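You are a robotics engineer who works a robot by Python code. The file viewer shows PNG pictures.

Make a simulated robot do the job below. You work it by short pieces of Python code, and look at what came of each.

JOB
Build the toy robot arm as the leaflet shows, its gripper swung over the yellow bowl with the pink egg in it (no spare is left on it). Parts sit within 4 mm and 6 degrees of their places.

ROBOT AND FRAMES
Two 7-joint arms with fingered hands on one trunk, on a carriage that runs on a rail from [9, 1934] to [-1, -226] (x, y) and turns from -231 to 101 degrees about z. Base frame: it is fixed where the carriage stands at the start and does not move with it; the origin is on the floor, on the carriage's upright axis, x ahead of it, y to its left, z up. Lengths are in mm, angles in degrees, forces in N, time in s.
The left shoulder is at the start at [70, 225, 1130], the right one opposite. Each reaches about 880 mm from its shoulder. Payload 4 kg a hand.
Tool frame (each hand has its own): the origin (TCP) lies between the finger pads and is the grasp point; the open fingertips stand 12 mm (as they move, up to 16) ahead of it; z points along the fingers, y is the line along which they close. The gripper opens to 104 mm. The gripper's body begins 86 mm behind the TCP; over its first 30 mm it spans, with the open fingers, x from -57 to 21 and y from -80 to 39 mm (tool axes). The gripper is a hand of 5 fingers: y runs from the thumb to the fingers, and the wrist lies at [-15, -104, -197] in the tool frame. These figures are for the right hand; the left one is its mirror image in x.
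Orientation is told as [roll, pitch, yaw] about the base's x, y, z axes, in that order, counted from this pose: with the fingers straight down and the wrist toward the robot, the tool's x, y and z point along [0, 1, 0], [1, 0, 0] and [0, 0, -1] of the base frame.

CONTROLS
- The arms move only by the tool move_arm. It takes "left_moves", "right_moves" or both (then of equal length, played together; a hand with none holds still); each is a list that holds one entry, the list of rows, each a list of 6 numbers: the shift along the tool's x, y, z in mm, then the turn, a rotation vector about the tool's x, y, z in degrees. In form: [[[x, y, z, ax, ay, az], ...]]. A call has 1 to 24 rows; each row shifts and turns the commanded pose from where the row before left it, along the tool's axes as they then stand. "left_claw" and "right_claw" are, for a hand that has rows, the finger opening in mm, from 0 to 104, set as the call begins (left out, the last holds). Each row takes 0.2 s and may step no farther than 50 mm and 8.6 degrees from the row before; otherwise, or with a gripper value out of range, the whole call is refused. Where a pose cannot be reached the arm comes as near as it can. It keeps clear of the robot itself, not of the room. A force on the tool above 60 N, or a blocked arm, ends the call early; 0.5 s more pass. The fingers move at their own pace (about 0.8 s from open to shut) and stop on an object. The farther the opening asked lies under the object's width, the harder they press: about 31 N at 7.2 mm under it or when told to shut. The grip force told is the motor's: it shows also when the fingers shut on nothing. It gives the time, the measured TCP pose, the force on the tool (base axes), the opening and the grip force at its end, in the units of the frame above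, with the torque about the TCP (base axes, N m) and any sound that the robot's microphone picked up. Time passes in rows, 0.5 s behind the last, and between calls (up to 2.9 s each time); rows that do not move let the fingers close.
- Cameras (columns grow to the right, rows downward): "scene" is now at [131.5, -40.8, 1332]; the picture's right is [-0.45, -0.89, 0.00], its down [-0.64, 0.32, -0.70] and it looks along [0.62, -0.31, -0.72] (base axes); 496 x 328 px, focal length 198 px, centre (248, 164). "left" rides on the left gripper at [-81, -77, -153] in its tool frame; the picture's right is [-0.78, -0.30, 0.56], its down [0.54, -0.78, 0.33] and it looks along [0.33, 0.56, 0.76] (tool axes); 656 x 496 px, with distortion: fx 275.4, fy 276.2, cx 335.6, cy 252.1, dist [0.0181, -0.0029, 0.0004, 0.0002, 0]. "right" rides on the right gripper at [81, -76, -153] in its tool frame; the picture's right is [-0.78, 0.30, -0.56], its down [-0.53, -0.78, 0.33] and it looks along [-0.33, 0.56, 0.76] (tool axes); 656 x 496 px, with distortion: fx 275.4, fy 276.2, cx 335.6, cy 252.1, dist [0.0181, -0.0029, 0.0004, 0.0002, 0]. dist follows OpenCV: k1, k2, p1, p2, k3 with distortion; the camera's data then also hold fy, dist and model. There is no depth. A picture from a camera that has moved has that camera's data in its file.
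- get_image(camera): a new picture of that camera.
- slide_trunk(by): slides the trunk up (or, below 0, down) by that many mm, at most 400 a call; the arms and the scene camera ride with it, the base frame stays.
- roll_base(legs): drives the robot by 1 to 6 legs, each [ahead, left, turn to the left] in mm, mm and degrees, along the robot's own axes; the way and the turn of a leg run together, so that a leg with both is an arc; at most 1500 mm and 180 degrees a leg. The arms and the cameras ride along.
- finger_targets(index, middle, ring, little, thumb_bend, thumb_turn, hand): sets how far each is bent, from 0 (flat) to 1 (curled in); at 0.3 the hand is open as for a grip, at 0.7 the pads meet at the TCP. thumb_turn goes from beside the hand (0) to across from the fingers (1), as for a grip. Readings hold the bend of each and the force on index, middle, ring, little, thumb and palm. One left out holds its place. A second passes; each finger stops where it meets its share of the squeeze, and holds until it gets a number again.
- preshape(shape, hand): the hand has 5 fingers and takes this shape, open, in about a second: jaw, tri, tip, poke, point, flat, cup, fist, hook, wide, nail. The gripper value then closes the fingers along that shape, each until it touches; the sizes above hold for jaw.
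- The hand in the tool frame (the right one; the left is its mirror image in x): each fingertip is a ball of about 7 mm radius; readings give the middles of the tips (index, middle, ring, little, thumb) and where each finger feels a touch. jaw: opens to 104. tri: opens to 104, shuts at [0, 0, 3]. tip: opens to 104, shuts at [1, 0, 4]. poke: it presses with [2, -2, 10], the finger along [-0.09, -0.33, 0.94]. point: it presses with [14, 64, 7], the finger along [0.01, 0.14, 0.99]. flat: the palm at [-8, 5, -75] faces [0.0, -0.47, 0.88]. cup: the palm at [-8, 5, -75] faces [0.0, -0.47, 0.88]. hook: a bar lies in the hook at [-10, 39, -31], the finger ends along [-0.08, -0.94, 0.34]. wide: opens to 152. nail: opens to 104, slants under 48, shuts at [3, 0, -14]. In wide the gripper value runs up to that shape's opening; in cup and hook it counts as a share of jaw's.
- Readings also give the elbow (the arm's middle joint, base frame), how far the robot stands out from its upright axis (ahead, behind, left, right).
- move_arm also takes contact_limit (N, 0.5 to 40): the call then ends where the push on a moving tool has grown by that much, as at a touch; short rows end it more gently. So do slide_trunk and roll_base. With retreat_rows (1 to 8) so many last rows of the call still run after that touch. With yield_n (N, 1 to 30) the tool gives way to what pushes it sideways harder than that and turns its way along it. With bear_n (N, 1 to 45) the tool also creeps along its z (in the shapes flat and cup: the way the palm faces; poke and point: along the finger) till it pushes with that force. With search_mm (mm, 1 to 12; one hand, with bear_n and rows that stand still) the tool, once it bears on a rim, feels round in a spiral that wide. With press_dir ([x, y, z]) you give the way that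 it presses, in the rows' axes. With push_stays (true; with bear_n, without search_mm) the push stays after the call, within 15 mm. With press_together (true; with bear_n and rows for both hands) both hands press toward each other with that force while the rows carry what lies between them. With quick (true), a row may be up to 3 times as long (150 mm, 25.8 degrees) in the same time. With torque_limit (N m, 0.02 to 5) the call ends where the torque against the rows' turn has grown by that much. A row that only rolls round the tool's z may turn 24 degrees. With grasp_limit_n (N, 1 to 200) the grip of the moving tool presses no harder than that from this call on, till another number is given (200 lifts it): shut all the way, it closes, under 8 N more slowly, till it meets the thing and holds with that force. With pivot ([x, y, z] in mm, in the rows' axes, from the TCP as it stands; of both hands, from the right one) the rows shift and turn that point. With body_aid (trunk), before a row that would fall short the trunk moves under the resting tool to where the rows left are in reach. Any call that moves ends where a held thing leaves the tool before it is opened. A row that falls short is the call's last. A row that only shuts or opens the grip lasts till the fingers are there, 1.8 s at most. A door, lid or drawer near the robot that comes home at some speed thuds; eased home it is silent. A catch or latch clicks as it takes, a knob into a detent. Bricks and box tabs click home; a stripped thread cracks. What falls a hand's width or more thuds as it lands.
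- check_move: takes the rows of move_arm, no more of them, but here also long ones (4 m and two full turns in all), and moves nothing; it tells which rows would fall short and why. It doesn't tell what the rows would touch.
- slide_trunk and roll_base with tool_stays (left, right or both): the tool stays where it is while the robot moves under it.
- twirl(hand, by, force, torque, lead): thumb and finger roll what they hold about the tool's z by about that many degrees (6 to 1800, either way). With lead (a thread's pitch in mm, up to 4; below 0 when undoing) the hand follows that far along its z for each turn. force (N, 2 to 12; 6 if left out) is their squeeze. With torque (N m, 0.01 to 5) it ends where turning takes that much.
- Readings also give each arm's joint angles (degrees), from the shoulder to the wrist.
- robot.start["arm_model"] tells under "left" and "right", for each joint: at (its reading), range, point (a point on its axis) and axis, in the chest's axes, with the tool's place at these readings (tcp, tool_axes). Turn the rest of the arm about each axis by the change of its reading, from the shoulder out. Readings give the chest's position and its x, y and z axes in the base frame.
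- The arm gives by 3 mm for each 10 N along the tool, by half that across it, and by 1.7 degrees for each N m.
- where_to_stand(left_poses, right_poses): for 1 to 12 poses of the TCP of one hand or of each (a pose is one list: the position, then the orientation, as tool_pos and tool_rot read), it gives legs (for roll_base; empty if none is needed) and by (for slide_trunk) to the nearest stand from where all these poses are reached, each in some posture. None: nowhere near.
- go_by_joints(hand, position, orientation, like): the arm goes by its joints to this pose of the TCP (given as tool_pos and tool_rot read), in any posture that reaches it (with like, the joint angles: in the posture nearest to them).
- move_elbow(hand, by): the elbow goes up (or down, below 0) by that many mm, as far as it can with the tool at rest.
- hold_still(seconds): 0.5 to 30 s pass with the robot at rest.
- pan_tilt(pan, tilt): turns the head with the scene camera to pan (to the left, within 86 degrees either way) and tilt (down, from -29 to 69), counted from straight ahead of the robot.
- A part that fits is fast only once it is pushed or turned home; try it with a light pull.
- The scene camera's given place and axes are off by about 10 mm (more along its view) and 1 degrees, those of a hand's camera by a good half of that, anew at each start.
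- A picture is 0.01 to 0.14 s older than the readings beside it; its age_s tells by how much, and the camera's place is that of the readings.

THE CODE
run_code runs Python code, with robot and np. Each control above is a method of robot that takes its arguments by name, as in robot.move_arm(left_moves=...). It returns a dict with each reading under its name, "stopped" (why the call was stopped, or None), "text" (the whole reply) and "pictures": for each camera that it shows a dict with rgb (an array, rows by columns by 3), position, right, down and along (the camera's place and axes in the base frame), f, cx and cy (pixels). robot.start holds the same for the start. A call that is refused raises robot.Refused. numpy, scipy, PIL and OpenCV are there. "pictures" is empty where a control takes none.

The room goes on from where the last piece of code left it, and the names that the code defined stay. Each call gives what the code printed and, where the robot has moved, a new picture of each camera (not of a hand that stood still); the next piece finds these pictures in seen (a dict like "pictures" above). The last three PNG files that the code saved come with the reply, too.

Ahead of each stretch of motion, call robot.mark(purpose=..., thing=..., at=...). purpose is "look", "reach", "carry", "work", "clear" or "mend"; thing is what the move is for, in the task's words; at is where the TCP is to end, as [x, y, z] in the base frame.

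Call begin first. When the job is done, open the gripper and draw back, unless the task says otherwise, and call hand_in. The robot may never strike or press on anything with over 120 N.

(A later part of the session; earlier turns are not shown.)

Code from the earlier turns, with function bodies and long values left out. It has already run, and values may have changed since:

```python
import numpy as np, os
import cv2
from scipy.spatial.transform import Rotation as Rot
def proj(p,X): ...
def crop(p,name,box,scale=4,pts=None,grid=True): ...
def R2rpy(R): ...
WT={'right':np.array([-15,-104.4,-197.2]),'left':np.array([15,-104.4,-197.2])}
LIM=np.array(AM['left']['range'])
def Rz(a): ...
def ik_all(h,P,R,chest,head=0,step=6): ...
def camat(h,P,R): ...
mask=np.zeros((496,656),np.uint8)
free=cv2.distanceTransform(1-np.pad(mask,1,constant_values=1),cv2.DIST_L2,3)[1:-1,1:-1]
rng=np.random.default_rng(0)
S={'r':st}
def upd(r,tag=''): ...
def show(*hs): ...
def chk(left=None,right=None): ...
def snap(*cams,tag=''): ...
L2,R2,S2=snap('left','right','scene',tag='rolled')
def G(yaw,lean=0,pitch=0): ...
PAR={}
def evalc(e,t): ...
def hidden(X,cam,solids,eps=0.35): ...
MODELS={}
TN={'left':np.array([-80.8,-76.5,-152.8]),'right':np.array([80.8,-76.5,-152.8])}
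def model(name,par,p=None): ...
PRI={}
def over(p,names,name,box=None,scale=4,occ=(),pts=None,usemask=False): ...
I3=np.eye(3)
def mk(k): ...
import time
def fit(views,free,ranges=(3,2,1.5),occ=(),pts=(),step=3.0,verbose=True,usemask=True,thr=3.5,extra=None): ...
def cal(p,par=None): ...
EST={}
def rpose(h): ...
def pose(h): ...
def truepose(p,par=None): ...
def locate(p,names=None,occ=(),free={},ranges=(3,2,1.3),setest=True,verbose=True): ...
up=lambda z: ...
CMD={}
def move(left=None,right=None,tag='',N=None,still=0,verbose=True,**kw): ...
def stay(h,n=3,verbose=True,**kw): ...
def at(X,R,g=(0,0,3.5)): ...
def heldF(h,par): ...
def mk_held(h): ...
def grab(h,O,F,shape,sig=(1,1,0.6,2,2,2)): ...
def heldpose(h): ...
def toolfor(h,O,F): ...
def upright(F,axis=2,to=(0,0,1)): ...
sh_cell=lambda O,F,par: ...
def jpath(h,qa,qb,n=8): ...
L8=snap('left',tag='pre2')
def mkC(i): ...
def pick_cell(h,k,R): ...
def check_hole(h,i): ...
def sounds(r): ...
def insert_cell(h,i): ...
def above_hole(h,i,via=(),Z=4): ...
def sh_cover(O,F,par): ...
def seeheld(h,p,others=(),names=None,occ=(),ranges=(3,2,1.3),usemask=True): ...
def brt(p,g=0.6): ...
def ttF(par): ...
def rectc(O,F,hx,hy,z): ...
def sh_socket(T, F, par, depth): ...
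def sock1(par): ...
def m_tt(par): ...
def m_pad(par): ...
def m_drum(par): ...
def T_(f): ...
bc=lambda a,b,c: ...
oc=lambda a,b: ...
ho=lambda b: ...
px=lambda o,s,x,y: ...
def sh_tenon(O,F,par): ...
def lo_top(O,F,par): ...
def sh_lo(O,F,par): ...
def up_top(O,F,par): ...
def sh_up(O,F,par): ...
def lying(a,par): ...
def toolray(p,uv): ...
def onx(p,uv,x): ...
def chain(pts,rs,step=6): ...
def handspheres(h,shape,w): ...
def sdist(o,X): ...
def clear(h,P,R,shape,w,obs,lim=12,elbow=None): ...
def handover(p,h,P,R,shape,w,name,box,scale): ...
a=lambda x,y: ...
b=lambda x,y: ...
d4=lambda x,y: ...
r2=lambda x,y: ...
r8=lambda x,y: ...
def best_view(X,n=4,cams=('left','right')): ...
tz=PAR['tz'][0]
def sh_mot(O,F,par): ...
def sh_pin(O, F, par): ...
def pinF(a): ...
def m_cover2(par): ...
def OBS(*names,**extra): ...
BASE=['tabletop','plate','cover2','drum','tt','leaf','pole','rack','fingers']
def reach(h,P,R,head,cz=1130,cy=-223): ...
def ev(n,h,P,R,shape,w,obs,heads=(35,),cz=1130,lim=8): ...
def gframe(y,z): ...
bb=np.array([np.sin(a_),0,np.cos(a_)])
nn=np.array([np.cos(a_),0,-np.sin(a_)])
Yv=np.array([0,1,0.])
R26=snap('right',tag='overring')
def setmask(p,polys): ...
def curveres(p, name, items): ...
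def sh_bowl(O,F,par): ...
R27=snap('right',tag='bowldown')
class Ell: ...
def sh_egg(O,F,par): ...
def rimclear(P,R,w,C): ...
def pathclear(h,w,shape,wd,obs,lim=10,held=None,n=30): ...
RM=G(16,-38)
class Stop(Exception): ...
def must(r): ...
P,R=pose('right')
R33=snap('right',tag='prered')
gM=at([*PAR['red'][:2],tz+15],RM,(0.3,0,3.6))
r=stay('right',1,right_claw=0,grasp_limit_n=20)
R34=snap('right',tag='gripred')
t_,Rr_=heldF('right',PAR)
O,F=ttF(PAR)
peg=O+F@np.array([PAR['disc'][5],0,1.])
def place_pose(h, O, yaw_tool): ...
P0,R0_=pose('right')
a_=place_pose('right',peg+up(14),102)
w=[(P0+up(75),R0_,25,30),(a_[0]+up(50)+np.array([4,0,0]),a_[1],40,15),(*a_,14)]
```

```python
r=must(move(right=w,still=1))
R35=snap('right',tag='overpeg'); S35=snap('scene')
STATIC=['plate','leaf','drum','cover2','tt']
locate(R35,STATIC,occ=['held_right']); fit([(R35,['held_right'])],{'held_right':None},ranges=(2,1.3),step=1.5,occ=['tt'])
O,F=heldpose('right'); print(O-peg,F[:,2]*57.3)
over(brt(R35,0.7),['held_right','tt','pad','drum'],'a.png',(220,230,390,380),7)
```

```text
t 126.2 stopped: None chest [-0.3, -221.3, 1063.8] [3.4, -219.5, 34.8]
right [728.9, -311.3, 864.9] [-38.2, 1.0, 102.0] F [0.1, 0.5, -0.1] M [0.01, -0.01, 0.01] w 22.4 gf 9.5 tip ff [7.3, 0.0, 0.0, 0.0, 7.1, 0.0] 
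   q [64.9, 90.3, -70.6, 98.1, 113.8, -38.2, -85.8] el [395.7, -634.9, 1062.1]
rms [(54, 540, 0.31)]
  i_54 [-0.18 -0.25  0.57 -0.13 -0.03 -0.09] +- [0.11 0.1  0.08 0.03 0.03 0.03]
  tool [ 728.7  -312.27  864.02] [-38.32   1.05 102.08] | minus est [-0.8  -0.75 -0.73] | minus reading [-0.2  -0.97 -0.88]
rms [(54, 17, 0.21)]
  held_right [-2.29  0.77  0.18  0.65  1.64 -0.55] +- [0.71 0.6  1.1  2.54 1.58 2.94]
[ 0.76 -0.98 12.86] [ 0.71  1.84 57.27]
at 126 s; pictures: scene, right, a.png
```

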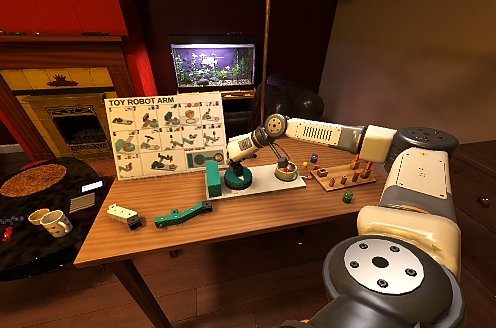

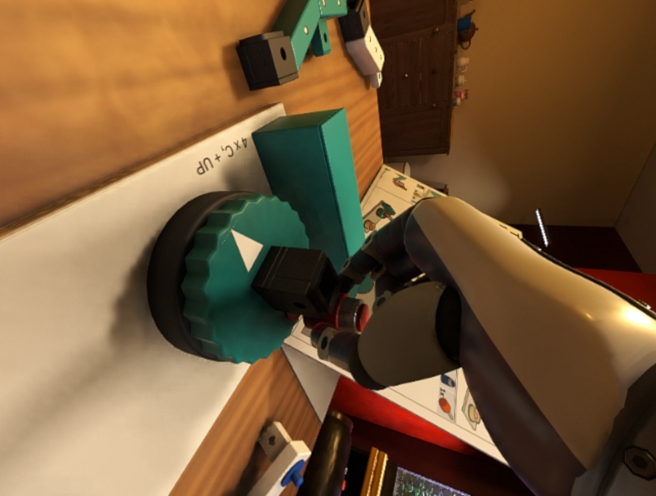

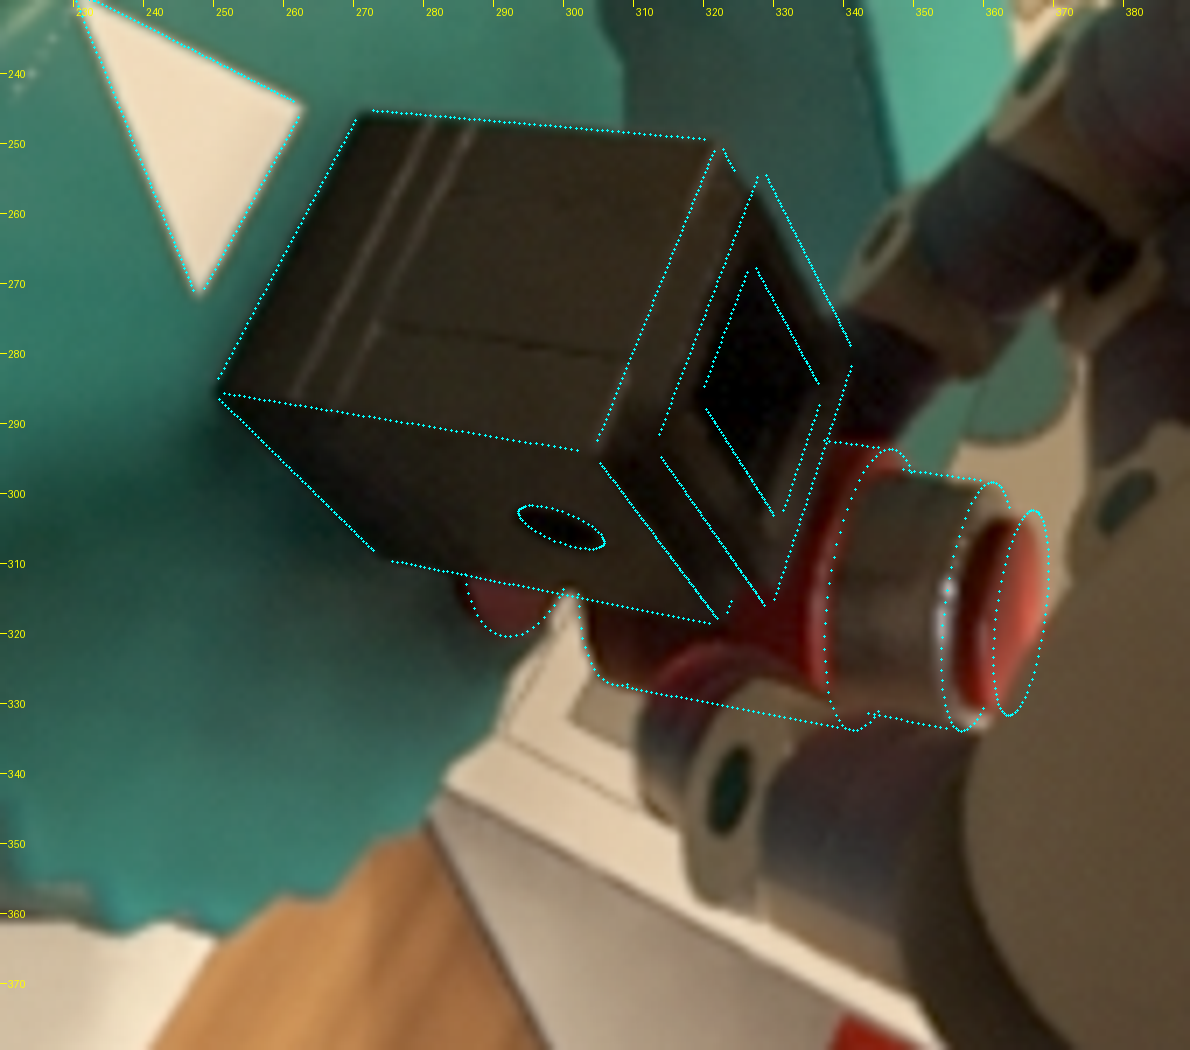

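```python
def lower(h,target,z0,z1,limit=5,gain=0.7,v=3,R_gain=0.5,axis=np.array([0,0,1.])):
    O,F=heldpose(h); d=O-target; lat=d-axis*(d@axis); Fm=Rot.from_matrix([F,upright(F,2,axis)]).mean([1-R_gain,R_gain]).as_matrix()
    T=target+lat*(1-gain)
    r=move(**{h:[(*toolfor(h,T+axis*z0,Fm),v,0),(*toolfor(h,T+axis*z1,Fm),v)]},contact_limit=limit)
    print('now',heldpose(h)[0]-target); return r
r=lower('right',peg,11,-3,5)
```

```text
>> ["stopped in row 5 (right hand): the force on the tool changed by as much as was asked; the commanded pose now lies on the row's line, as far along as the tool got"]
  (off target by [-0.85 -0.21 12.26] 0.2 )
t 127.7 stopped: stopped in row 5 (right hand): the force on the tool changed by as much as was asked; the commanded pose now lies on the row's line, as far along as the tool got chest [-0.6, -221.2, 1063.7] [3.4, -219.5, 34.8]
right [727.2, -312.1, 860.4] [-38.7, 0.2, 102.0] F [0.4, 0.0, 2.8] M [-0.03, 0.0, -0.01] w 22.5 gf 16.7 tip ff [13.3, 0.1, 0.0, 0.0, 13.2, 0.0] 
   q [64.1, 90.6, -71.0, 98.2, 115.7, -36.4, -87.5] el [391.1, -637.7, 1062.8]
now [-0.67 -0.52  9.25]
at 128 s; pictures: scene, right
```

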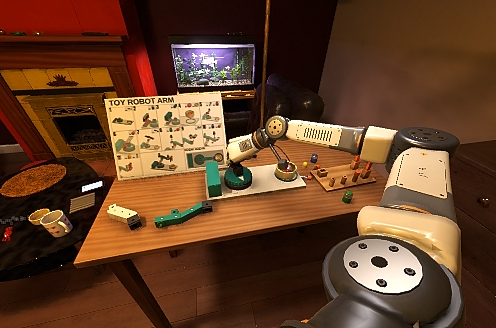

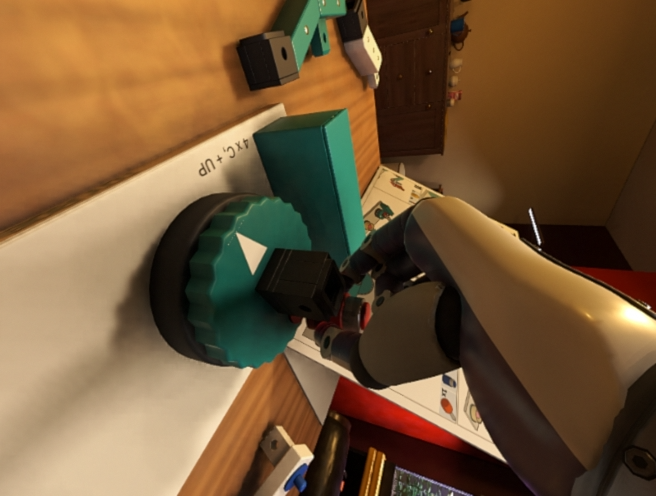

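```python
R36=snap('right',tag='onpeg'); locate(R36,STATIC,occ=['held_right'])
setmask(R36,[[(306,345),(311,328),(322,321),(333,324),(341,335),(356,335),(364,320),(372,305),(365,290),(335,291),(335,270),(350,245),(420,190),(656,190),(656,496),(480,496),(400,420),(330,380)]])
PRI['held_right']=(np.zeros(6),np.array([2,2,2,4,4,4.]))
fit([(brt(R36,0.7),['held_right'])],{'held_right':None},ranges=(2,1.3),step=1.2,occ=['tt'])
O,F=heldpose('right'); print(O-peg,F[:,2]*57.3); t_,Rr_=heldF('right',PAR); print('axis point',t_+Rr_[:,2]*15.5)
over(brt(R36,0.6),['held_right','pad'],'a.png',(275,275,380,350),11,occ=['tt']); crop(brt(R36,0.6),'b.png',(275,275,380,350),11)
print([l for l in S['r']['text'].split('\n') if 'touch' in l],S['r'].get('right_touch'),S['r']['right_fingertips'])
```

```text
rms [(56, 530, 0.3)]
  i_56 [-1.19 -0.61  1.71 -0.04 -0.02 -0.13] +- [0.11 0.1  0.08 0.03 0.03 0.03]
  tool [ 728.3 -311.3  860.8] [-38.8    0.13 102.06] | minus est [1.1 0.8 0.4] | minus reading [1.1 0.8 0.4]
rms [(56, 67, 0.49)]
  held_right [ 0.31 -0.33 -3.16  0.31  4.76 -0.65] +- [0.52 0.47 0.8  2.97 1.03 3.6 ]
[-4.28 -1.75 10.69] [ 3.51  1.29 57.18]
axis point [ 2.08 -1.13  1.48]
['right_touch: [[0.4, 14.6, 4.1], -, -, -, [-0.6, -11.0, 3.9]]'] [[0.4, 14.6, 4.1], None, None, None, [-0.6, -11.0, 3.9]] [[0.7, 17.7, 4.5], [-9.1, -2.0, -57.9], [-24.7, -3.3, -66.3], [-36.5, -5.8, -70.3], [-0.8, -16.2, 2.3]]
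at 128 s; pictures: a.png, b.png
```

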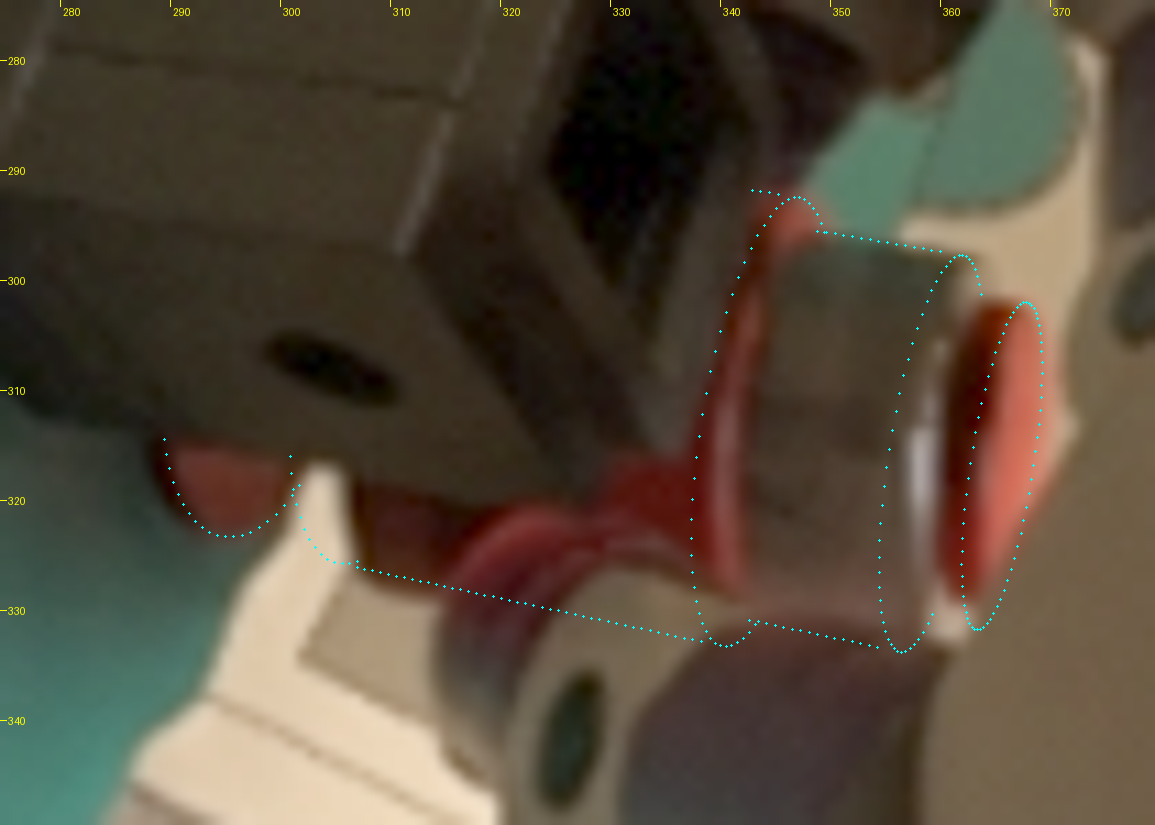

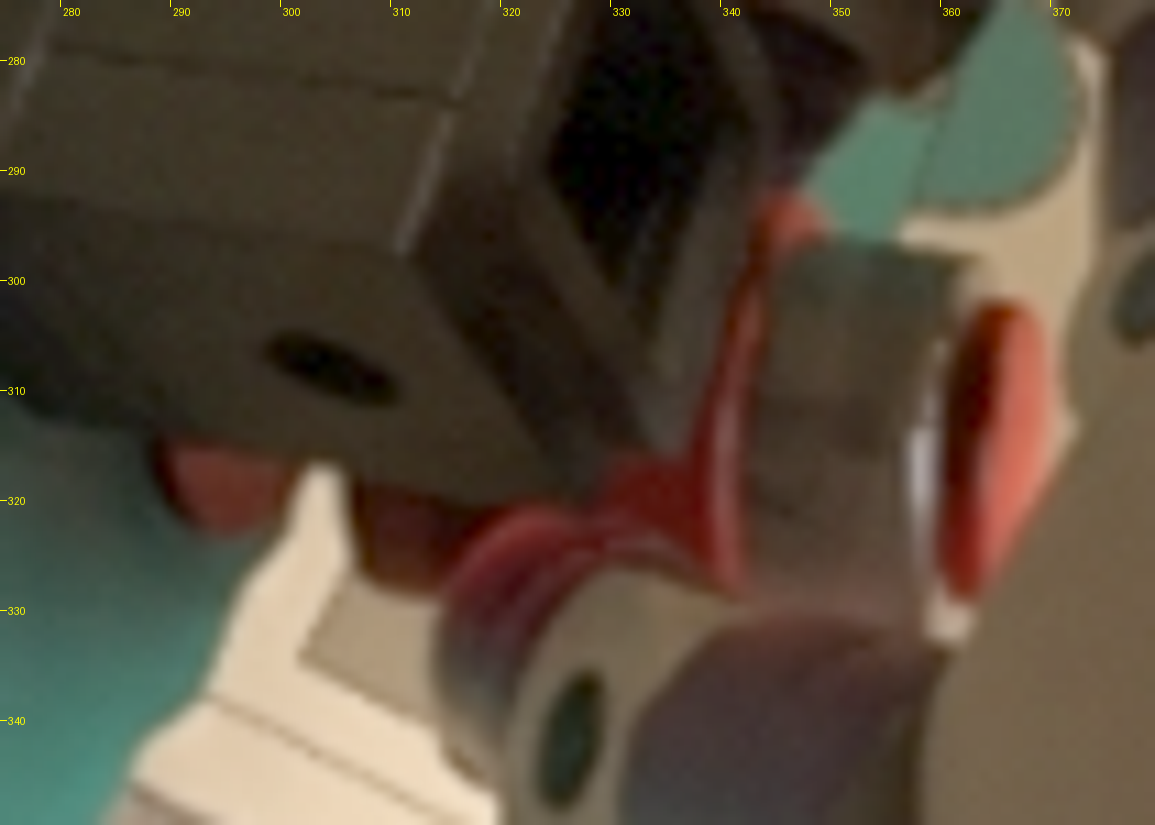

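```python
o=(275,275); Pq=lambda *v:[px(o,11,*x) for x in v]
q=cal(R36); E=[e for ob_ in model('held_right',PAR,R36) for e in ob_.curves(q['position'])]; print([(i,e[0],np.round(proj(q,evalc(e,np.array([0.5])))[0])) for i,e in enumerate(E)])
items=[(0,Pq((345,490),(355,560),(385,590))),(1,Pq((718,440),(730,570),(740,290),(790,197))),(4,Pq((915,460),(935,340),(968,260),(925,620))),(7,Pq((985,480),(1003,350),(1046,420),(1037,325),(1000,545)))]
ls=[i for i in (2,3) if proj(q,E[i][1])[0][1]>310][0]; ns=[i for i in (5,6) if proj(q,E[i][1])[0][1]<310][0]
items+=[(ls,Pq((420,598))),(ns,Pq((830,238),(945,254)))]
PAR['held_right'][:]=[-1,0.8,-1,0,3,0]; PRI['held_right']=(np.array([-1.5,0.9,-0.7,0,0,0]),np.array([1.2,1,1.2,3,15,3.]))
fit([],{'held_right':None},ranges=(0,),extra=curveres(R36,'held_right',items))
O,F=heldpose('right'); print(O-peg,F[:,2]*57.3); t_,Rr_=heldF('right',PAR); print('axis point',t_+Rr_[:,2]*15.5)
over(brt(R36,0.6),['held_right','pad'],'a.png',(275,275,380,350),11,occ=['tt'])
```

```text
[(0, 'c', array([302., 321.])), (1, 'c', array([338., 329.])), (2, 'l', array([330., 290.])), (3, 'l', array([322., 329.])), (4, 'c', array([355., 330.])), (5, 'l', array([354., 296.])), (6, 'l', array([348., 332.])), (7, 'c', array([362., 328.]))]
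rms [('extra', 19, 1.27)]
  held_right [-4.23  2.5   2.28  3.92  3.74 -3.6 ] +- [0.3  0.24 0.47 2.26 0.49 2.73]
[2.53 1.14 9.39] [ 1.53  5.62 57.  ]
axis point [-2.52  1.54  6.89]
at 128 s; pictures: a.png
```

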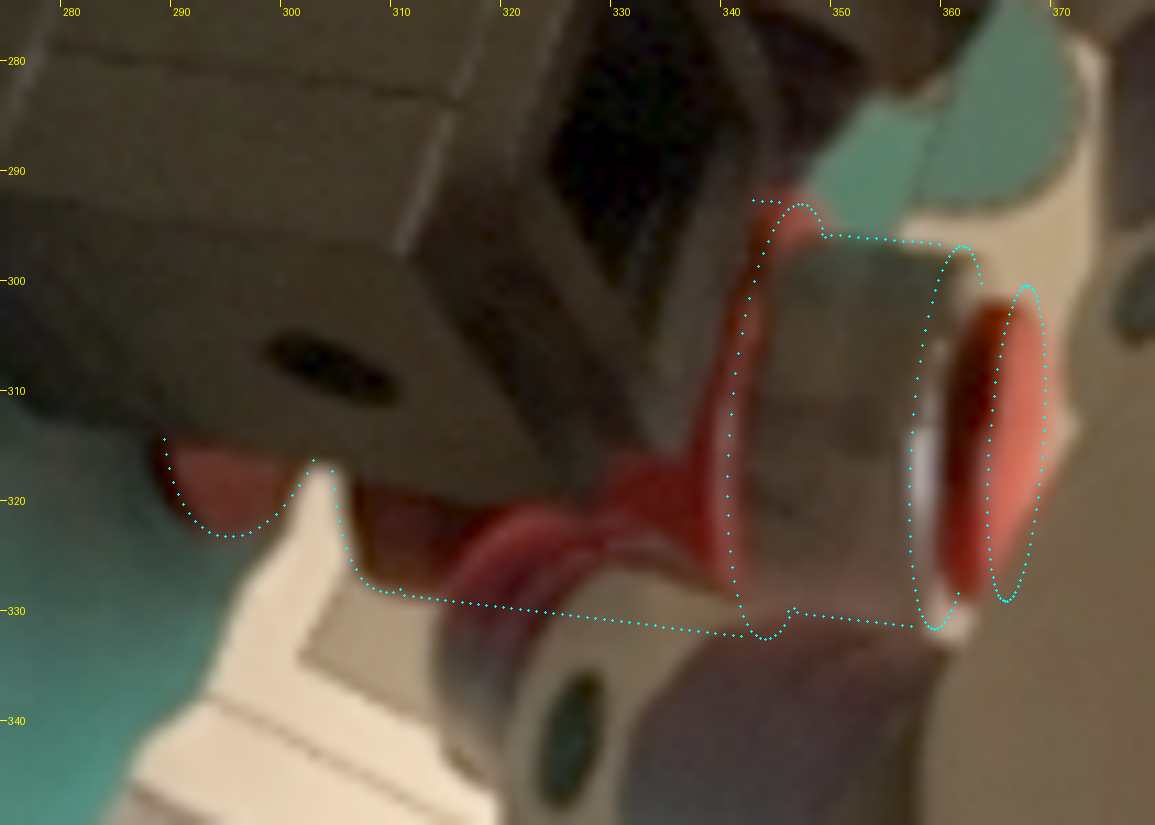

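```python
robot.mark(purpose='work',thing='red motor onto its peg',at=(pose('right')[0]-up(9)).tolist())
P,R=pose('right'); print(P)
r=move(right=[(P+np.array([-1.8,-0.4,0.8]),R,2)])
def press(h,n,d,search=None,rows=3,**kw):
    P,R=pose(h); pd=[float(x) for x in R.T@np.array(d,float)]
    if search: kw['search_mm']=search
    r=robot.move_arm(**{h+'_moves':[[[0]*6]*rows]},bear_n=n,press_dir=pd,**kw); upd(r); EST[h]=None; CMD[h]=None
    print('  >>',sounds(r)); show(h); print('moved',pose(h)[0]-P); return r
r=press('right',7,[0,0,-1],search=3)
```

```text
[ 728.3 -311.3  860.8]
t 128.6 stopped: None chest [-2.4, -222.6, 1063.9] [3.4, -219.6, 34.8]
right [726.2, -312.4, 862.0] [-38.8, 0.3, 101.9] F [0.8, -2.7, 1.8] M [-0.07, -0.03, -0.03] w 19.4 gf 12.7 tip ff [6.1, 0.0, 0.0, 0.0, 8.2, 0.1] 
   q [64.1, 90.8, -71.0, 98.7, 115.1, -36.3, -86.8] el [389.4, -635.7, 1064.8]
  >> ['the right tool went since the first touch: [-3.7, -2.1, -8.8]', 'heard: snap', 'stopped in row 3 (right hand): it sank and bears again, or is held from two sides; the commanded pose is now the measured one']
t 132.7 stopped: stopped in row 3 (right hand): it sank and bears again, or is held from two sides; the commanded pose is now the measured one chest [-1.6, -221.4, 1063.7] [3.4, -219.5, 34.8]
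right [721.9, -314.5, 851.9] [-39.0, -1.4, 101.6] F [-1.9, 0.4, 2.5] M [0.01, -0.01, -0.03] w 20.0 gf 20.1 tip ff [17.4, 0.0, 0.0, 0.0, 17.3, 0.0] 
   q [62.5, 91.8, -72.1, 99.0, 119.6, -33.2, -90.9] el [388.1, -641.2, 1065.4]
moved [-4.48 -2.52 -9.86]
at 133 s; pictures: scene, right
```

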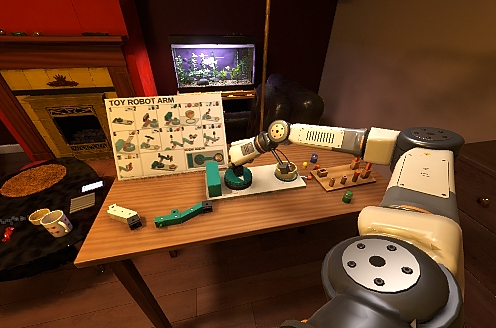

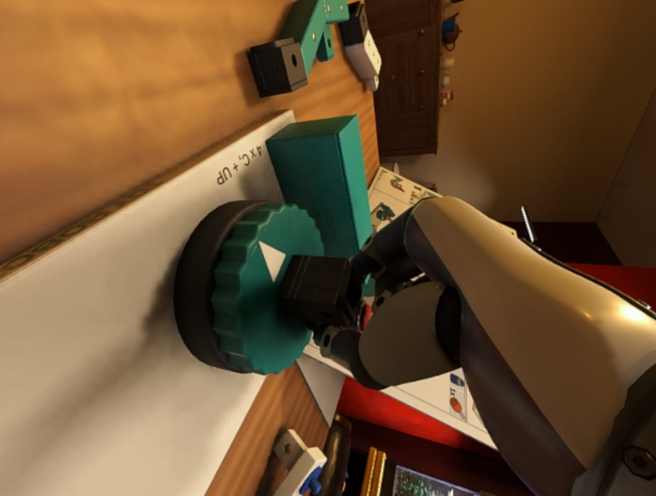

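```python
R37=snap('right',tag='redon'); old=(PAR['plate'].copy(),PAR['tt'].copy())
PRI['plate']=(PAR['plate'].copy(),np.array([3,3,1,1,1,1.]))
locate(R37,STATIC+['lo','upa'],occ=['held_right'],free={'plate':[0,1,2],'tt':None},ranges=(5,3,2,1.3))
print(old); P,R=pose('right'); O,F=ttF(PAR); peg=O+F@np.array([PAR['disc'][5],0,1.]); print('peg axis in tool',R.T@(peg+up(15)-P))
MODELS['redon']=lambda par:sh_mot(ttF(par)[0]+ttF(par)[1]@np.array([par['disc'][5],0,1.]),I3,par)
over(brt(R37,0.6),STATIC+['redon','lo','upa'],'a.png',(150,0,420,400),3.5); crop(brt(R37,0.6),'b.png',(275,265,390,370),10)
print(S['r'].get('right_touch'),S['r']['right_fingertips'])
```

```text
rms [(57, 848, 0.37)]
  i_57 [-0.27 -1.12  0.75 -0.06  0.03  0.05] +- [0.11 0.15 0.09 0.03 0.03 0.02]
  plate [ 697.48 -379.31   -0.55  149.51  359.45   16.52] +- [0.11 0.1  0.04]
  tt [-165.2] +- [0.16]
  tool [ 722.44 -313.93  851.57] [-39.    -1.45 101.74] | minus est [ 0.54  0.57 -0.33] | minus reading [ 0.54  0.57 -0.33]
(array([ 698.04, -379.47,   -0.33,  149.51,  359.45,   16.52]), array([-165.39]))
peg axis in tool [-4.09  1.17  8.98]
[[-0.8, 14.0, 3.9], None, None, None, [-1.9, -10.5, 3.3]] [[0.4, 16.6, 3.2], [-8.4, -1.5, -58.7], [-24.7, -3.3, -66.3], [-36.5, -5.8, -70.3], [0.3, -14.9, 2.3]]
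at 133 s; pictures: a.png, b.png
```

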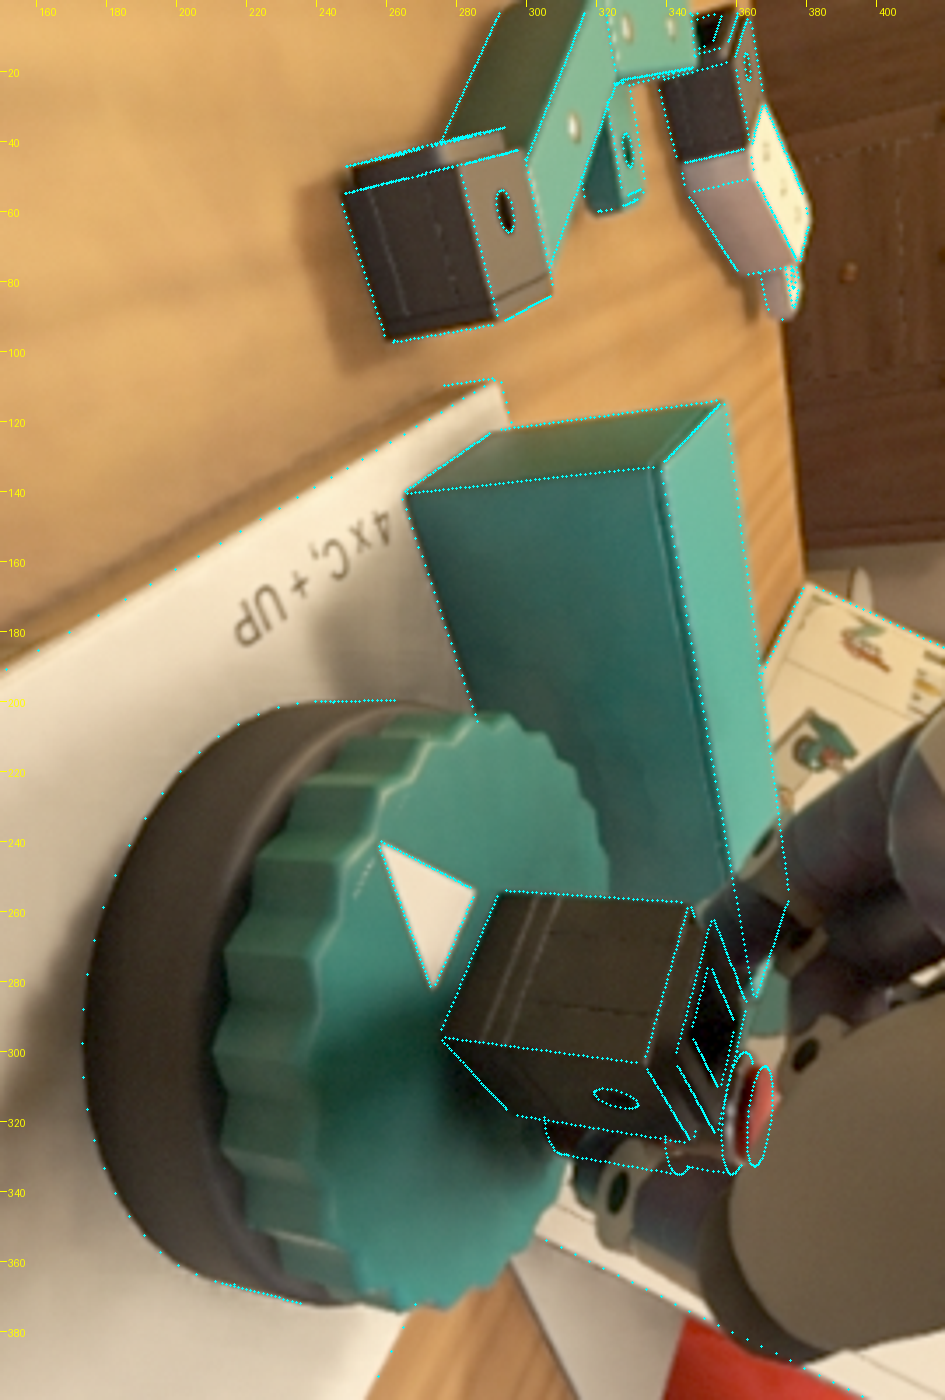

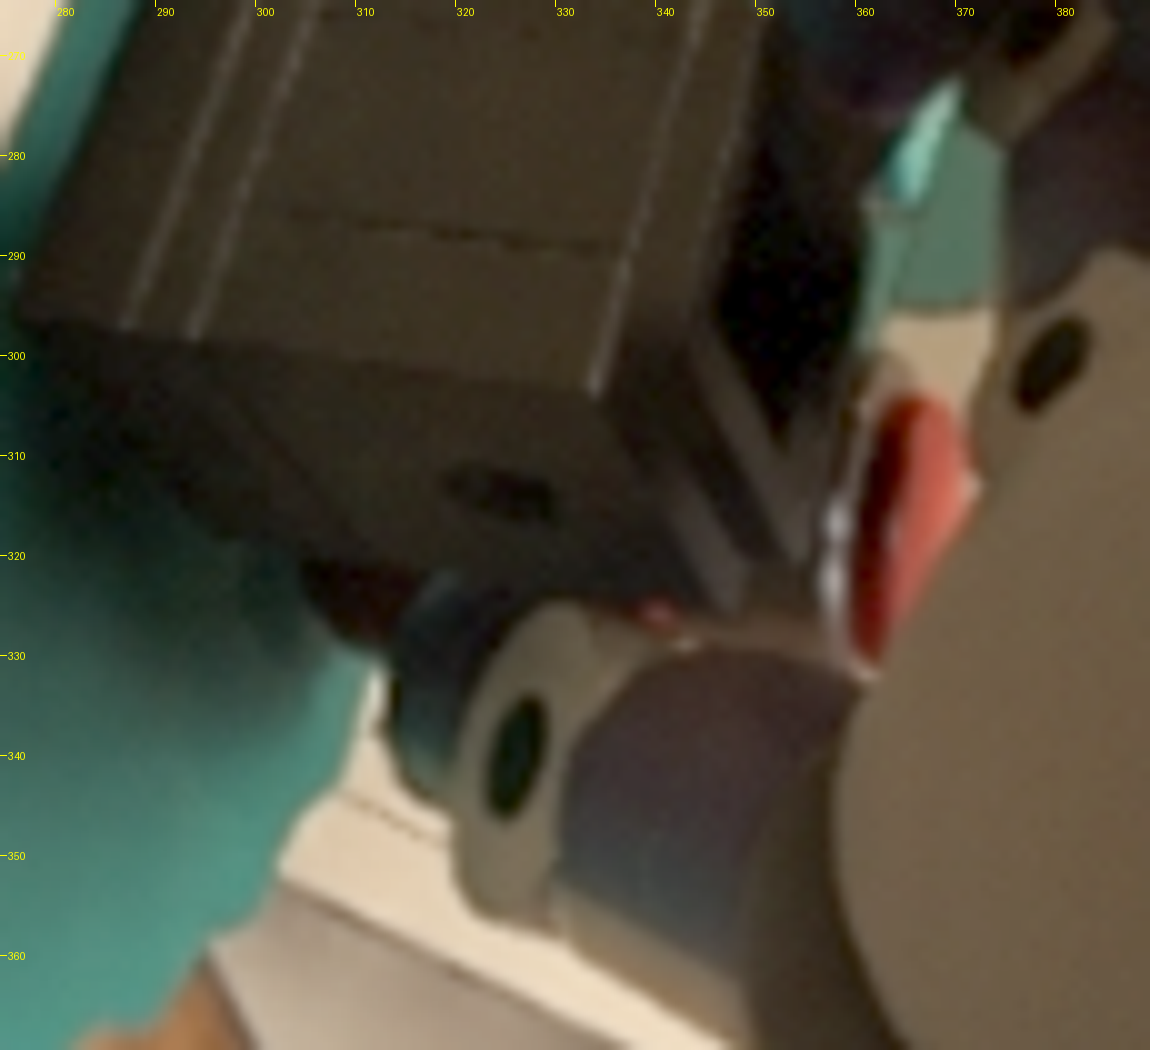

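```python
PAR['plate'][:]=old[0]; PAR['tt'][:]=-165.35; O,F=ttF(PAR)
def pull(h,d=(0,0,1.),dist=4,limit=5):
    P,R=pose(h); r=move(**{h:[(P+np.array(d)*dist,R,2)]},contact_limit=limit,verbose=False)
    print('pull: F',r[h+'_ft_force'],'moved',rpose(h)[0]-P); return r
r=pull('right')
robot.mark(purpose='clear',thing='red motor',at=[700,-290,930])
r=stay('right',1,right_claw=40)
```

```text
>> ["stopped in row 3 (right hand): the force on the tool changed by as much as was asked; the commanded pose now lies on the row's line, as far along as the tool got"]
pull: F [-5.0, -0.6, -5.1] moved [-2.44 -1.27 -0.37]
t 136.4 stopped: None chest [-0.5, -222.4, 1064.0] [3.4, -219.5, 34.8]
right [718.6, -316.0, 850.5] [-38.3, -1.0, 102.0] F [-0.5, 0.1, -0.2] M [-0.03, 0.03, -0.03] w 40.1 gf 0.0 tip ff [0.0, 0.0, 0.1, 0.0, 0.0, 0.0] 
   q [62.3, 92.0, -71.9, 99.3, 119.3, -34.0, -90.6] el [387.5, -644.9, 1064.4]
   tips [[-0.5, 26.9, 4.4], [-8.1, -4.2, -48.3], [-0.3, -28.1, 2.8]]
at 136 s; pictures: scene, right
```

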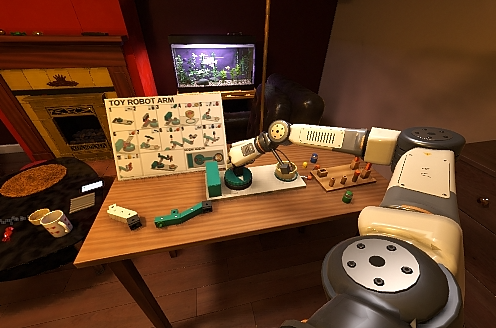

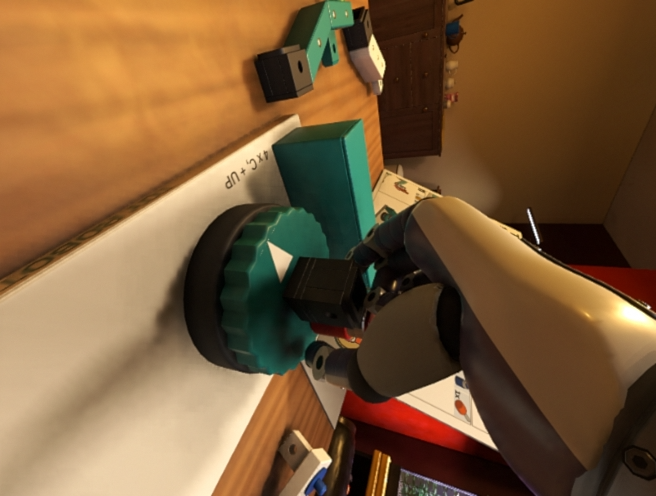

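```python
src7=r'''
def chest_(): return np.array(S['r']['chest position'],float),S['r']['robot x, y, heading'][2]
def reach2(h,P,R,q0=None):
    c_,hd=chest_(); qs,el,L=ik_all(h,P,R,c_,hd,step=10); k=(qs[:,5]<0)&(qs[:,1]<100)&(qs[:,0]>0)&(el[:,2]>900); qs=qs[k];el=el[k]
    if not len(qs): return -1,L,None,None
    m=np.minimum(qs-LIM[:,0],LIM[:,1]-qs); m[:,3]=np.minimum(m[:,3]+25,LIM[3,1]-qs[:,3]); m=m.min(1); i=np.argmax(m)
    return m[i],L,qs[i],el[i]
def worldspheres(h,P,R,shape,w,elbow=None):
    A=np.concatenate([np.c_[P+v[:,:3]@R.T,v[:,3]] for v in handspheres(h,shape,w).values()])
    if elbow is not None: A=np.r_[A,np.array(chain([P+R@WT[h],elbow],[40,48]))]
    return A
def ssd(A,B): return (np.linalg.norm(A[:,None,:3]-B[None,:,:3],axis=2)-A[:,None,3]-B[None,:,3]).min()
def blocked(cam,X,Sp):
    d=X-cam; L=np.linalg.norm(d); d/=L; t=np.clip((Sp[:,:3]-cam)@d,0,L-3)
    return (np.linalg.norm(cam+t[:,None]*d-Sp[:,:3],axis=1)<Sp[:,3]).any()
def viewsearch(h,targets,other,obs,az,elv,dist,N=6000,top=6,gap=45,w=20,Rref=None,mm=18):
    T=np.mean(targets,0); res=[]; sol=[o.planes() for ol in obs.values() for o in ol if o.planes]
    for it in range(N):
        a,e,d=rng.uniform(*az),rng.uniform(*elv),rng.uniform(*dist)
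        cam=T+d*np.array([np.cos(np.radians(a))*np.cos(np.radians(e)),np.sin(np.radians(a))*np.cos(np.radians(e)),np.sin(np.radians(e))])
        R=G(rng.uniform(-110,30),rng.uniform(-30,70),rng.uniform(-70,20)); P=cam-R@TN[h]; p=camat(h,P,R)
        if ((targets-cam)@p['along']).min()<60: continue
        uv=proj(p,targets)
        if uv.min()<25 or uv[:,0].max()>630 or uv[:,1].max()>470: continue
        if free[uv[:,1].astype(int),uv[:,0].astype(int)].min()<22: continue
        if any(blocked(cam,X,O_) for X in targets for O_ in other) or hidden(targets,cam,sol).any(): continue
        m,L,q,el=reach2(h,P,R)
        if m<mm: continue
        A=worldspheres(h,P,R,'tri',w,el); g_=min(ssd(A,O_) for O_ in other)
        if g_<gap: continue
        if clear(h,P,R,'tri',w,obs,28,el): continue
        rot=0 if Rref is None else np.degrees(Rot.from_matrix(Rref.T@R).magnitude())
        res.append((d+0.6*rot-0.5*min(m,35),round(a),round(e),round(d),round(m),round(g_),round(rot),P,R,uv.mean(0)))
    res.sort(key=lambda x:x[0])
    for x in res[:top]: print(x[1:7],np.round(x[7]),np.round(R2rpy(x[8])),np.round(x[9]))
    return [(x[7],x[8]) for x in res[:top]]
'''
open('lib7.py','w').write(src7); exec(src7)
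free=cv2.distanceTransform(1-np.pad(mask,1,constant_values=1),cv2.DIST_L2,3)[1:-1,1:-1]
T1,Ft=sock1(PAR); T1=T1+up(0.3); Ol,Fl=lying(PAR['lo_p'],PAR)
ln=28; RpL=gframe(-nn,-Yv*np.cos(np.radians(ln))-bb*np.sin(np.radians(ln))); cL=np.array([19.5,1,33.0])
Rplace=Ft@RpL; Pplace=at(T1+Ft@cL,Rplace); Rpick=Fl@RpL; Ppick=at(Ol+Fl@cL,Rpick)
print(reach2('right',Ppick,Rpick),reach2('right',Pplace,Rplace))
e_=reach2('right',Pplace,Rplace)[3]
other=[worldspheres('right',Pplace+up(z),Rplace,'tri',24,e_) for z in (0,32)]
tg=np.array([T1+Ft@np.array([0,-16,0]),T1+Ft@np.array([0,-8,20]),T1+Ft@np.array([30,-16,70])])
VP=viewsearch('left',tg,other,OBS(*BASE,'upa','bowlsolid'),(95,160),(15,45),(130,260),N=8000,Rref=pose('left')[1])
```

```text
(np.float64(48.27125781878965), np.float64(571.8780395806859), array([  69.48,   33.59,  -67.5 ,   67.23,  107.87,  -66.73, -100.93]), array([ 511.84, -350.66,  968.3 ])) (np.float64(39.044495724819), np.float64(473.36857346700896), array([  31.4 ,   99.29,  -68.22,   95.56, -124.96,  -47.14, -102.09]), array([ 368.17, -652.45, 1099.07]))
at 136 s; pictures: none, as the robot has not moved
```

```python
src7=src7.replace("R=G(rng.uniform(-110,30),rng.uniform(-30,70),rng.uniform(-70,20)); P=cam-R@TN[h]; p=camat(h,P,R)",
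"u_,v_=rng.uniform(60,620),rng.uniform(35,460); dc=np.array([(u_-335.6)/275.4,(v_-252.1)/276.2,1]); dt=MN[h]@dc/np.linalg.norm(dc); dw=(T-cam)/d\n        R=Rot.from_rotvec(dw*rng.uniform(0,6.283)).as_matrix()@Rot.align_vectors([dw],[dt])[0].as_matrix(); P=cam-R@TN[h]; p=camat(h,P,R)\n        if Rref is not None and np.degrees(Rot.from_matrix(Rref.T@R).magnitude())>maxrot: continue").replace("mm=18):","mm=18,maxrot=85):")
exec(src7)
t0=time.time()
VP=viewsearch('left',tg,other,OBS(*BASE,'upa','bowlsolid'),(95,165),(15,45),(130,260),N=12000,Rref=pose('left')[1],top=10); print(time.time()-t0)
```

```text
5.972135543823242
at 136 s; pictures: none, as the robot has not moved
```

```python
sol=[o.planes() for ol in OBS(*BASE,'upa','bowlsolid').values() for o in ol if o.planes]
for az in (100,130,160):
    cam=T1+200*np.array([np.cos(np.radians(az))*.87,np.sin(np.radians(az))*.87,.5])
    print(az,[[blocked(cam,X,O_) for O_ in other] for X in tg],hidden(tg,cam,sol))
print(tg,Pplace)
for P_,R_ in (([600,-130,930],G(-40,15)),([580,-100,930],G(-40,30)),([600,-120,900],G(-30,20,-30))): print(reach2('left',np.array(P_,float),R_))
```

```text
100 [[np.False_, np.False_], [np.False_, np.False_], [np.False_, np.False_]] [False False False]
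130 [[np.False_, np.False_], [np.False_, np.False_], [np.False_, np.False_]] [False False False]
160 [[np.False_, np.False_], [np.False_, np.False_], [np.False_, np.False_]] [False False False]
[[ 694.7  -304.12  869.21]
 [ 696.72 -311.86  889.21]
 [ 665.68 -311.71  939.21]] [ 680.01 -328.73  903.56]
(np.float64(10.5351127839416), np.float64(578.7138861945476), array([ 98.42, -12.46, -90.16,  64.83,  81.77, -55.36,   2.52]), array([ 247.77,  111.  , 1111.95]))
(np.float64(16.394705897392555), np.float64(528.0283047934323), array([ 99.33,  -6.61, -92.71,  80.99,  62.04, -58.08,  13.99]), array([ 234.15,  142.9 , 1117.45]))
(np.float64(25.307012047714522), np.float64(499.3619960325623), array([ 86.05,   2.31, -93.61,  88.9 ,  29.8 , -34.34,  41.64]), array([ 211.03,  191.  , 1039.3 ]))
at 136 s; pictures: none, as the robot has not moved
```

```python
_chest=chest_
for hd,cz in ((25,1063),(18,1063),(18,1120),(10,1063)):
    chest_=lambda:(np.array([-1,-222,cz],float),hd)
    a1=reach2('right',Ppick,Rpick);a2=reach2('right',Pplace,Rplace); print('heading',hd,cz,'pick',np.round(a1[:2]),'place',np.round(a2[:2]))
    VP=viewsearch('left',tg,other,OBS(*BASE,'upa','bowlsolid'),(95,165),(12,45),(130,260),N=9000,Rref=G(-35,20),top=4,mm=14)
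chest_=_chest
```

```text
heading 25 1063 pick [ 41. 610.] place [ 20. 488.]
(162, 26, 184, 16, 139, 49) [ 666. -148.  911.] [ 10. -35.   1.] [594. 113.]
(163, 19, 179, 14, 50, 57) [ 705. -247.  906.] [-11. -49. -12.] [430. 269.]
(156, 28, 193, 17, 89, 38) [ 695. -200.  905.] [  3. -32. -18.] [473. 196.]
(155, 16, 197, 20, 101, 40) [ 692. -178.  917.] [ 23. -39. -30.] [484. 147.]
heading 18 1063 pick [ 26. 639.] place [ 28. 504.]
(156, 21, 133, 19, 83, 46) [ 751. -203.  932.] [ 28. -45. -32.] [545. 182.]
(143, 29, 135, 15, 80, 50) [ 779. -248.  948.] [ 22. -48. -48.] [560. 262.]
(161, 35, 138, 17, 81, 48) [ 757. -230.  930.] [  5. -45. -18.] [532. 293.]
(158, 27, 147, 20, 96, 41) [ 733. -184.  928.] [ 23. -39. -22.] [561. 162.]
heading 18 1120 pick [ 23. 649.] place [ 29. 524.]
(159, 33, 138, 16, 78, 37) [ 745. -211.  907.] [ 13. -34. -21.] [512. 206.]
(135, 30, 145, 18, 110, 38) [ 775. -192.  916.] [ 14. -38. -30.] [614. 146.]
(162, 26, 145, 17, 68, 38) [ 741. -217.  938.] [ 33. -36. -37.] [501. 198.]
(138, 28, 147, 16, 88, 35) [ 774. -204.  935.] [ 33. -31. -48.] [544. 117.]
heading 10 1063 pick [ -1. 671.] place [ 28. 526.]
(146, 25, 137, 28, 62, 36) [ 766. -236.  910.] [ 23. -34. -46.] [477. 188.]
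(148, 31, 132, 22, 52, 40) [ 779. -237.  956.] [ 50. -16. -60.] [495. 128.]
(133, 35, 143, 24, 77, 26) [ 777. -225.  900.] [ 18. -23. -47.] [501. 148.]
(152, 27, 141, 29, 67, 35) [ 759. -221.  934.] [ 34. -32. -45.] [503. 175.]
at 136 s; pictures: none, as the robot has not moved
```

```python
P,R=pose('right')
wa=[(P+up(55),R,22,25),(np.array([670,-150,935.]),Rot.from_matrix([R,Rpick]).mean([0.55,0.45]).as_matrix(),42)]
wb=[(Ppick+up(85)+np.array([6,-25,0]),Rpick,42,30),(Ppick+up(45),Rpick,22)]
pathclear('right',wa+wb+[(Ppick,Rpick)],'tri',44,OBS(*BASE,'redon','upa','lo'),12); c_=chk(right=wa+wb+[(Ppick,Rpick)])
r=must(move(right=wa))
R38=snap('right',tag='way'); locate(R38,['plate','leaf','cover2','lo','upa'])
robot.mark(purpose='reach',thing='white lower link',at=Ppick.tolist())
r=upd(robot.preshape(shape='tri',hand='right'))
r=must(move(right=wb,right_claw=46))
R39=snap('right',tag='prelo'); locate(R39,['leaf','lo','upa']); over(brt(R39,0.8),['lo'],'a.png')
```

```text
path: [(3.0, ('index', 'tabletop'), 29), (7.0, ('thumb', 'lo'), 28), (7.3, ('thumb', 'tabletop'), 29), (7.5, ('index', 'lo'), 28), (7.5, ('index', 'tt'), 0), (7.8, ('middle', 'lo'), 29), (8.4, ('middle', 'redon'), 0), (10.6, ('thumb', 'tt'), 0), (11.0, ('index', 'drum'), 0), (11.5, ('middle', 'tabletop'), 29)]
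check (15 rows): every row is in reach
right fingertips at the last pose, as now bent (base frame): [[603.0, 71.0, 800.0], [620.0, 39.0, 849.0], [628.0, 47.0, 865.0], [632.0, 54.0, 876.0], [650.0, 42.0, 801.0]]
  (off target by [4.7 3.1 7.6] 0.8 )
t 138.5 stopped: None chest [-0.5, -222.6, 1064.0] [3.4, -219.6, 34.8]
right [674.7, -146.9, 942.6] [-34.5, 0.5, 122.6] F [0.0, 0.2, -0.1] M [-0.02, -0.02, -0.01] w 40.2 gf 0.0 tip ff [0.0, 0.0, 0.1, 0.1, 0.0, 0.0] 
   q [75.9, 69.2, -63.3, 95.8, 108.1, -60.3, -78.1] el [473.3, -545.1, 1040.2]
rms [(58, 847, 0.38)]
  i_58 [-0.42  0.21  0.24 -0.08  0.15  0.06] +- [0.11 0.1  0.06 0.02 0.02 0.02]
  tool [ 676.43 -146.82  941.74] [-34.64   0.43 122.59] | minus est [ 1.73  0.08 -0.86] | minus reading [ 1.73  0.08 -0.86]
  (off target by [-1.14 -0.6  -2.3 ] 0.3 )
t 141.7 stopped: None chest [-1.0, -223.3, 1067.4] [3.4, -219.6, 34.8]
right [616.8, 51.4, 839.8] [-27.7, -0.1, 149.0] F [-0.2, -0.9, -0.8] M [0.0, -0.04, 0.0] w 46.4 gf 0.1 tri ff [0.1, 0.0, 0.0, 0.1, 0.1, 0.1] 
   q [73.7, 34.7, -68.5, 69.1, 109.6, -68.7, -97.8] el [517.1, -352.1, 992.3]
rms [(59, 356, 0.41)]
  i_59 [ 1.29  0.39 -0.06 -0.11  0.1   0.03] +- [0.21 0.17 0.17 0.05 0.06 0.06]
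  tool [616.79  50.55 840.52] [-27.95  -0.17 148.95] | minus est [-0.01 -0.85  0.72] | minus reading [-0.01 -0.85  0.72]
at 142 s; pictures: scene, right, a.png
```

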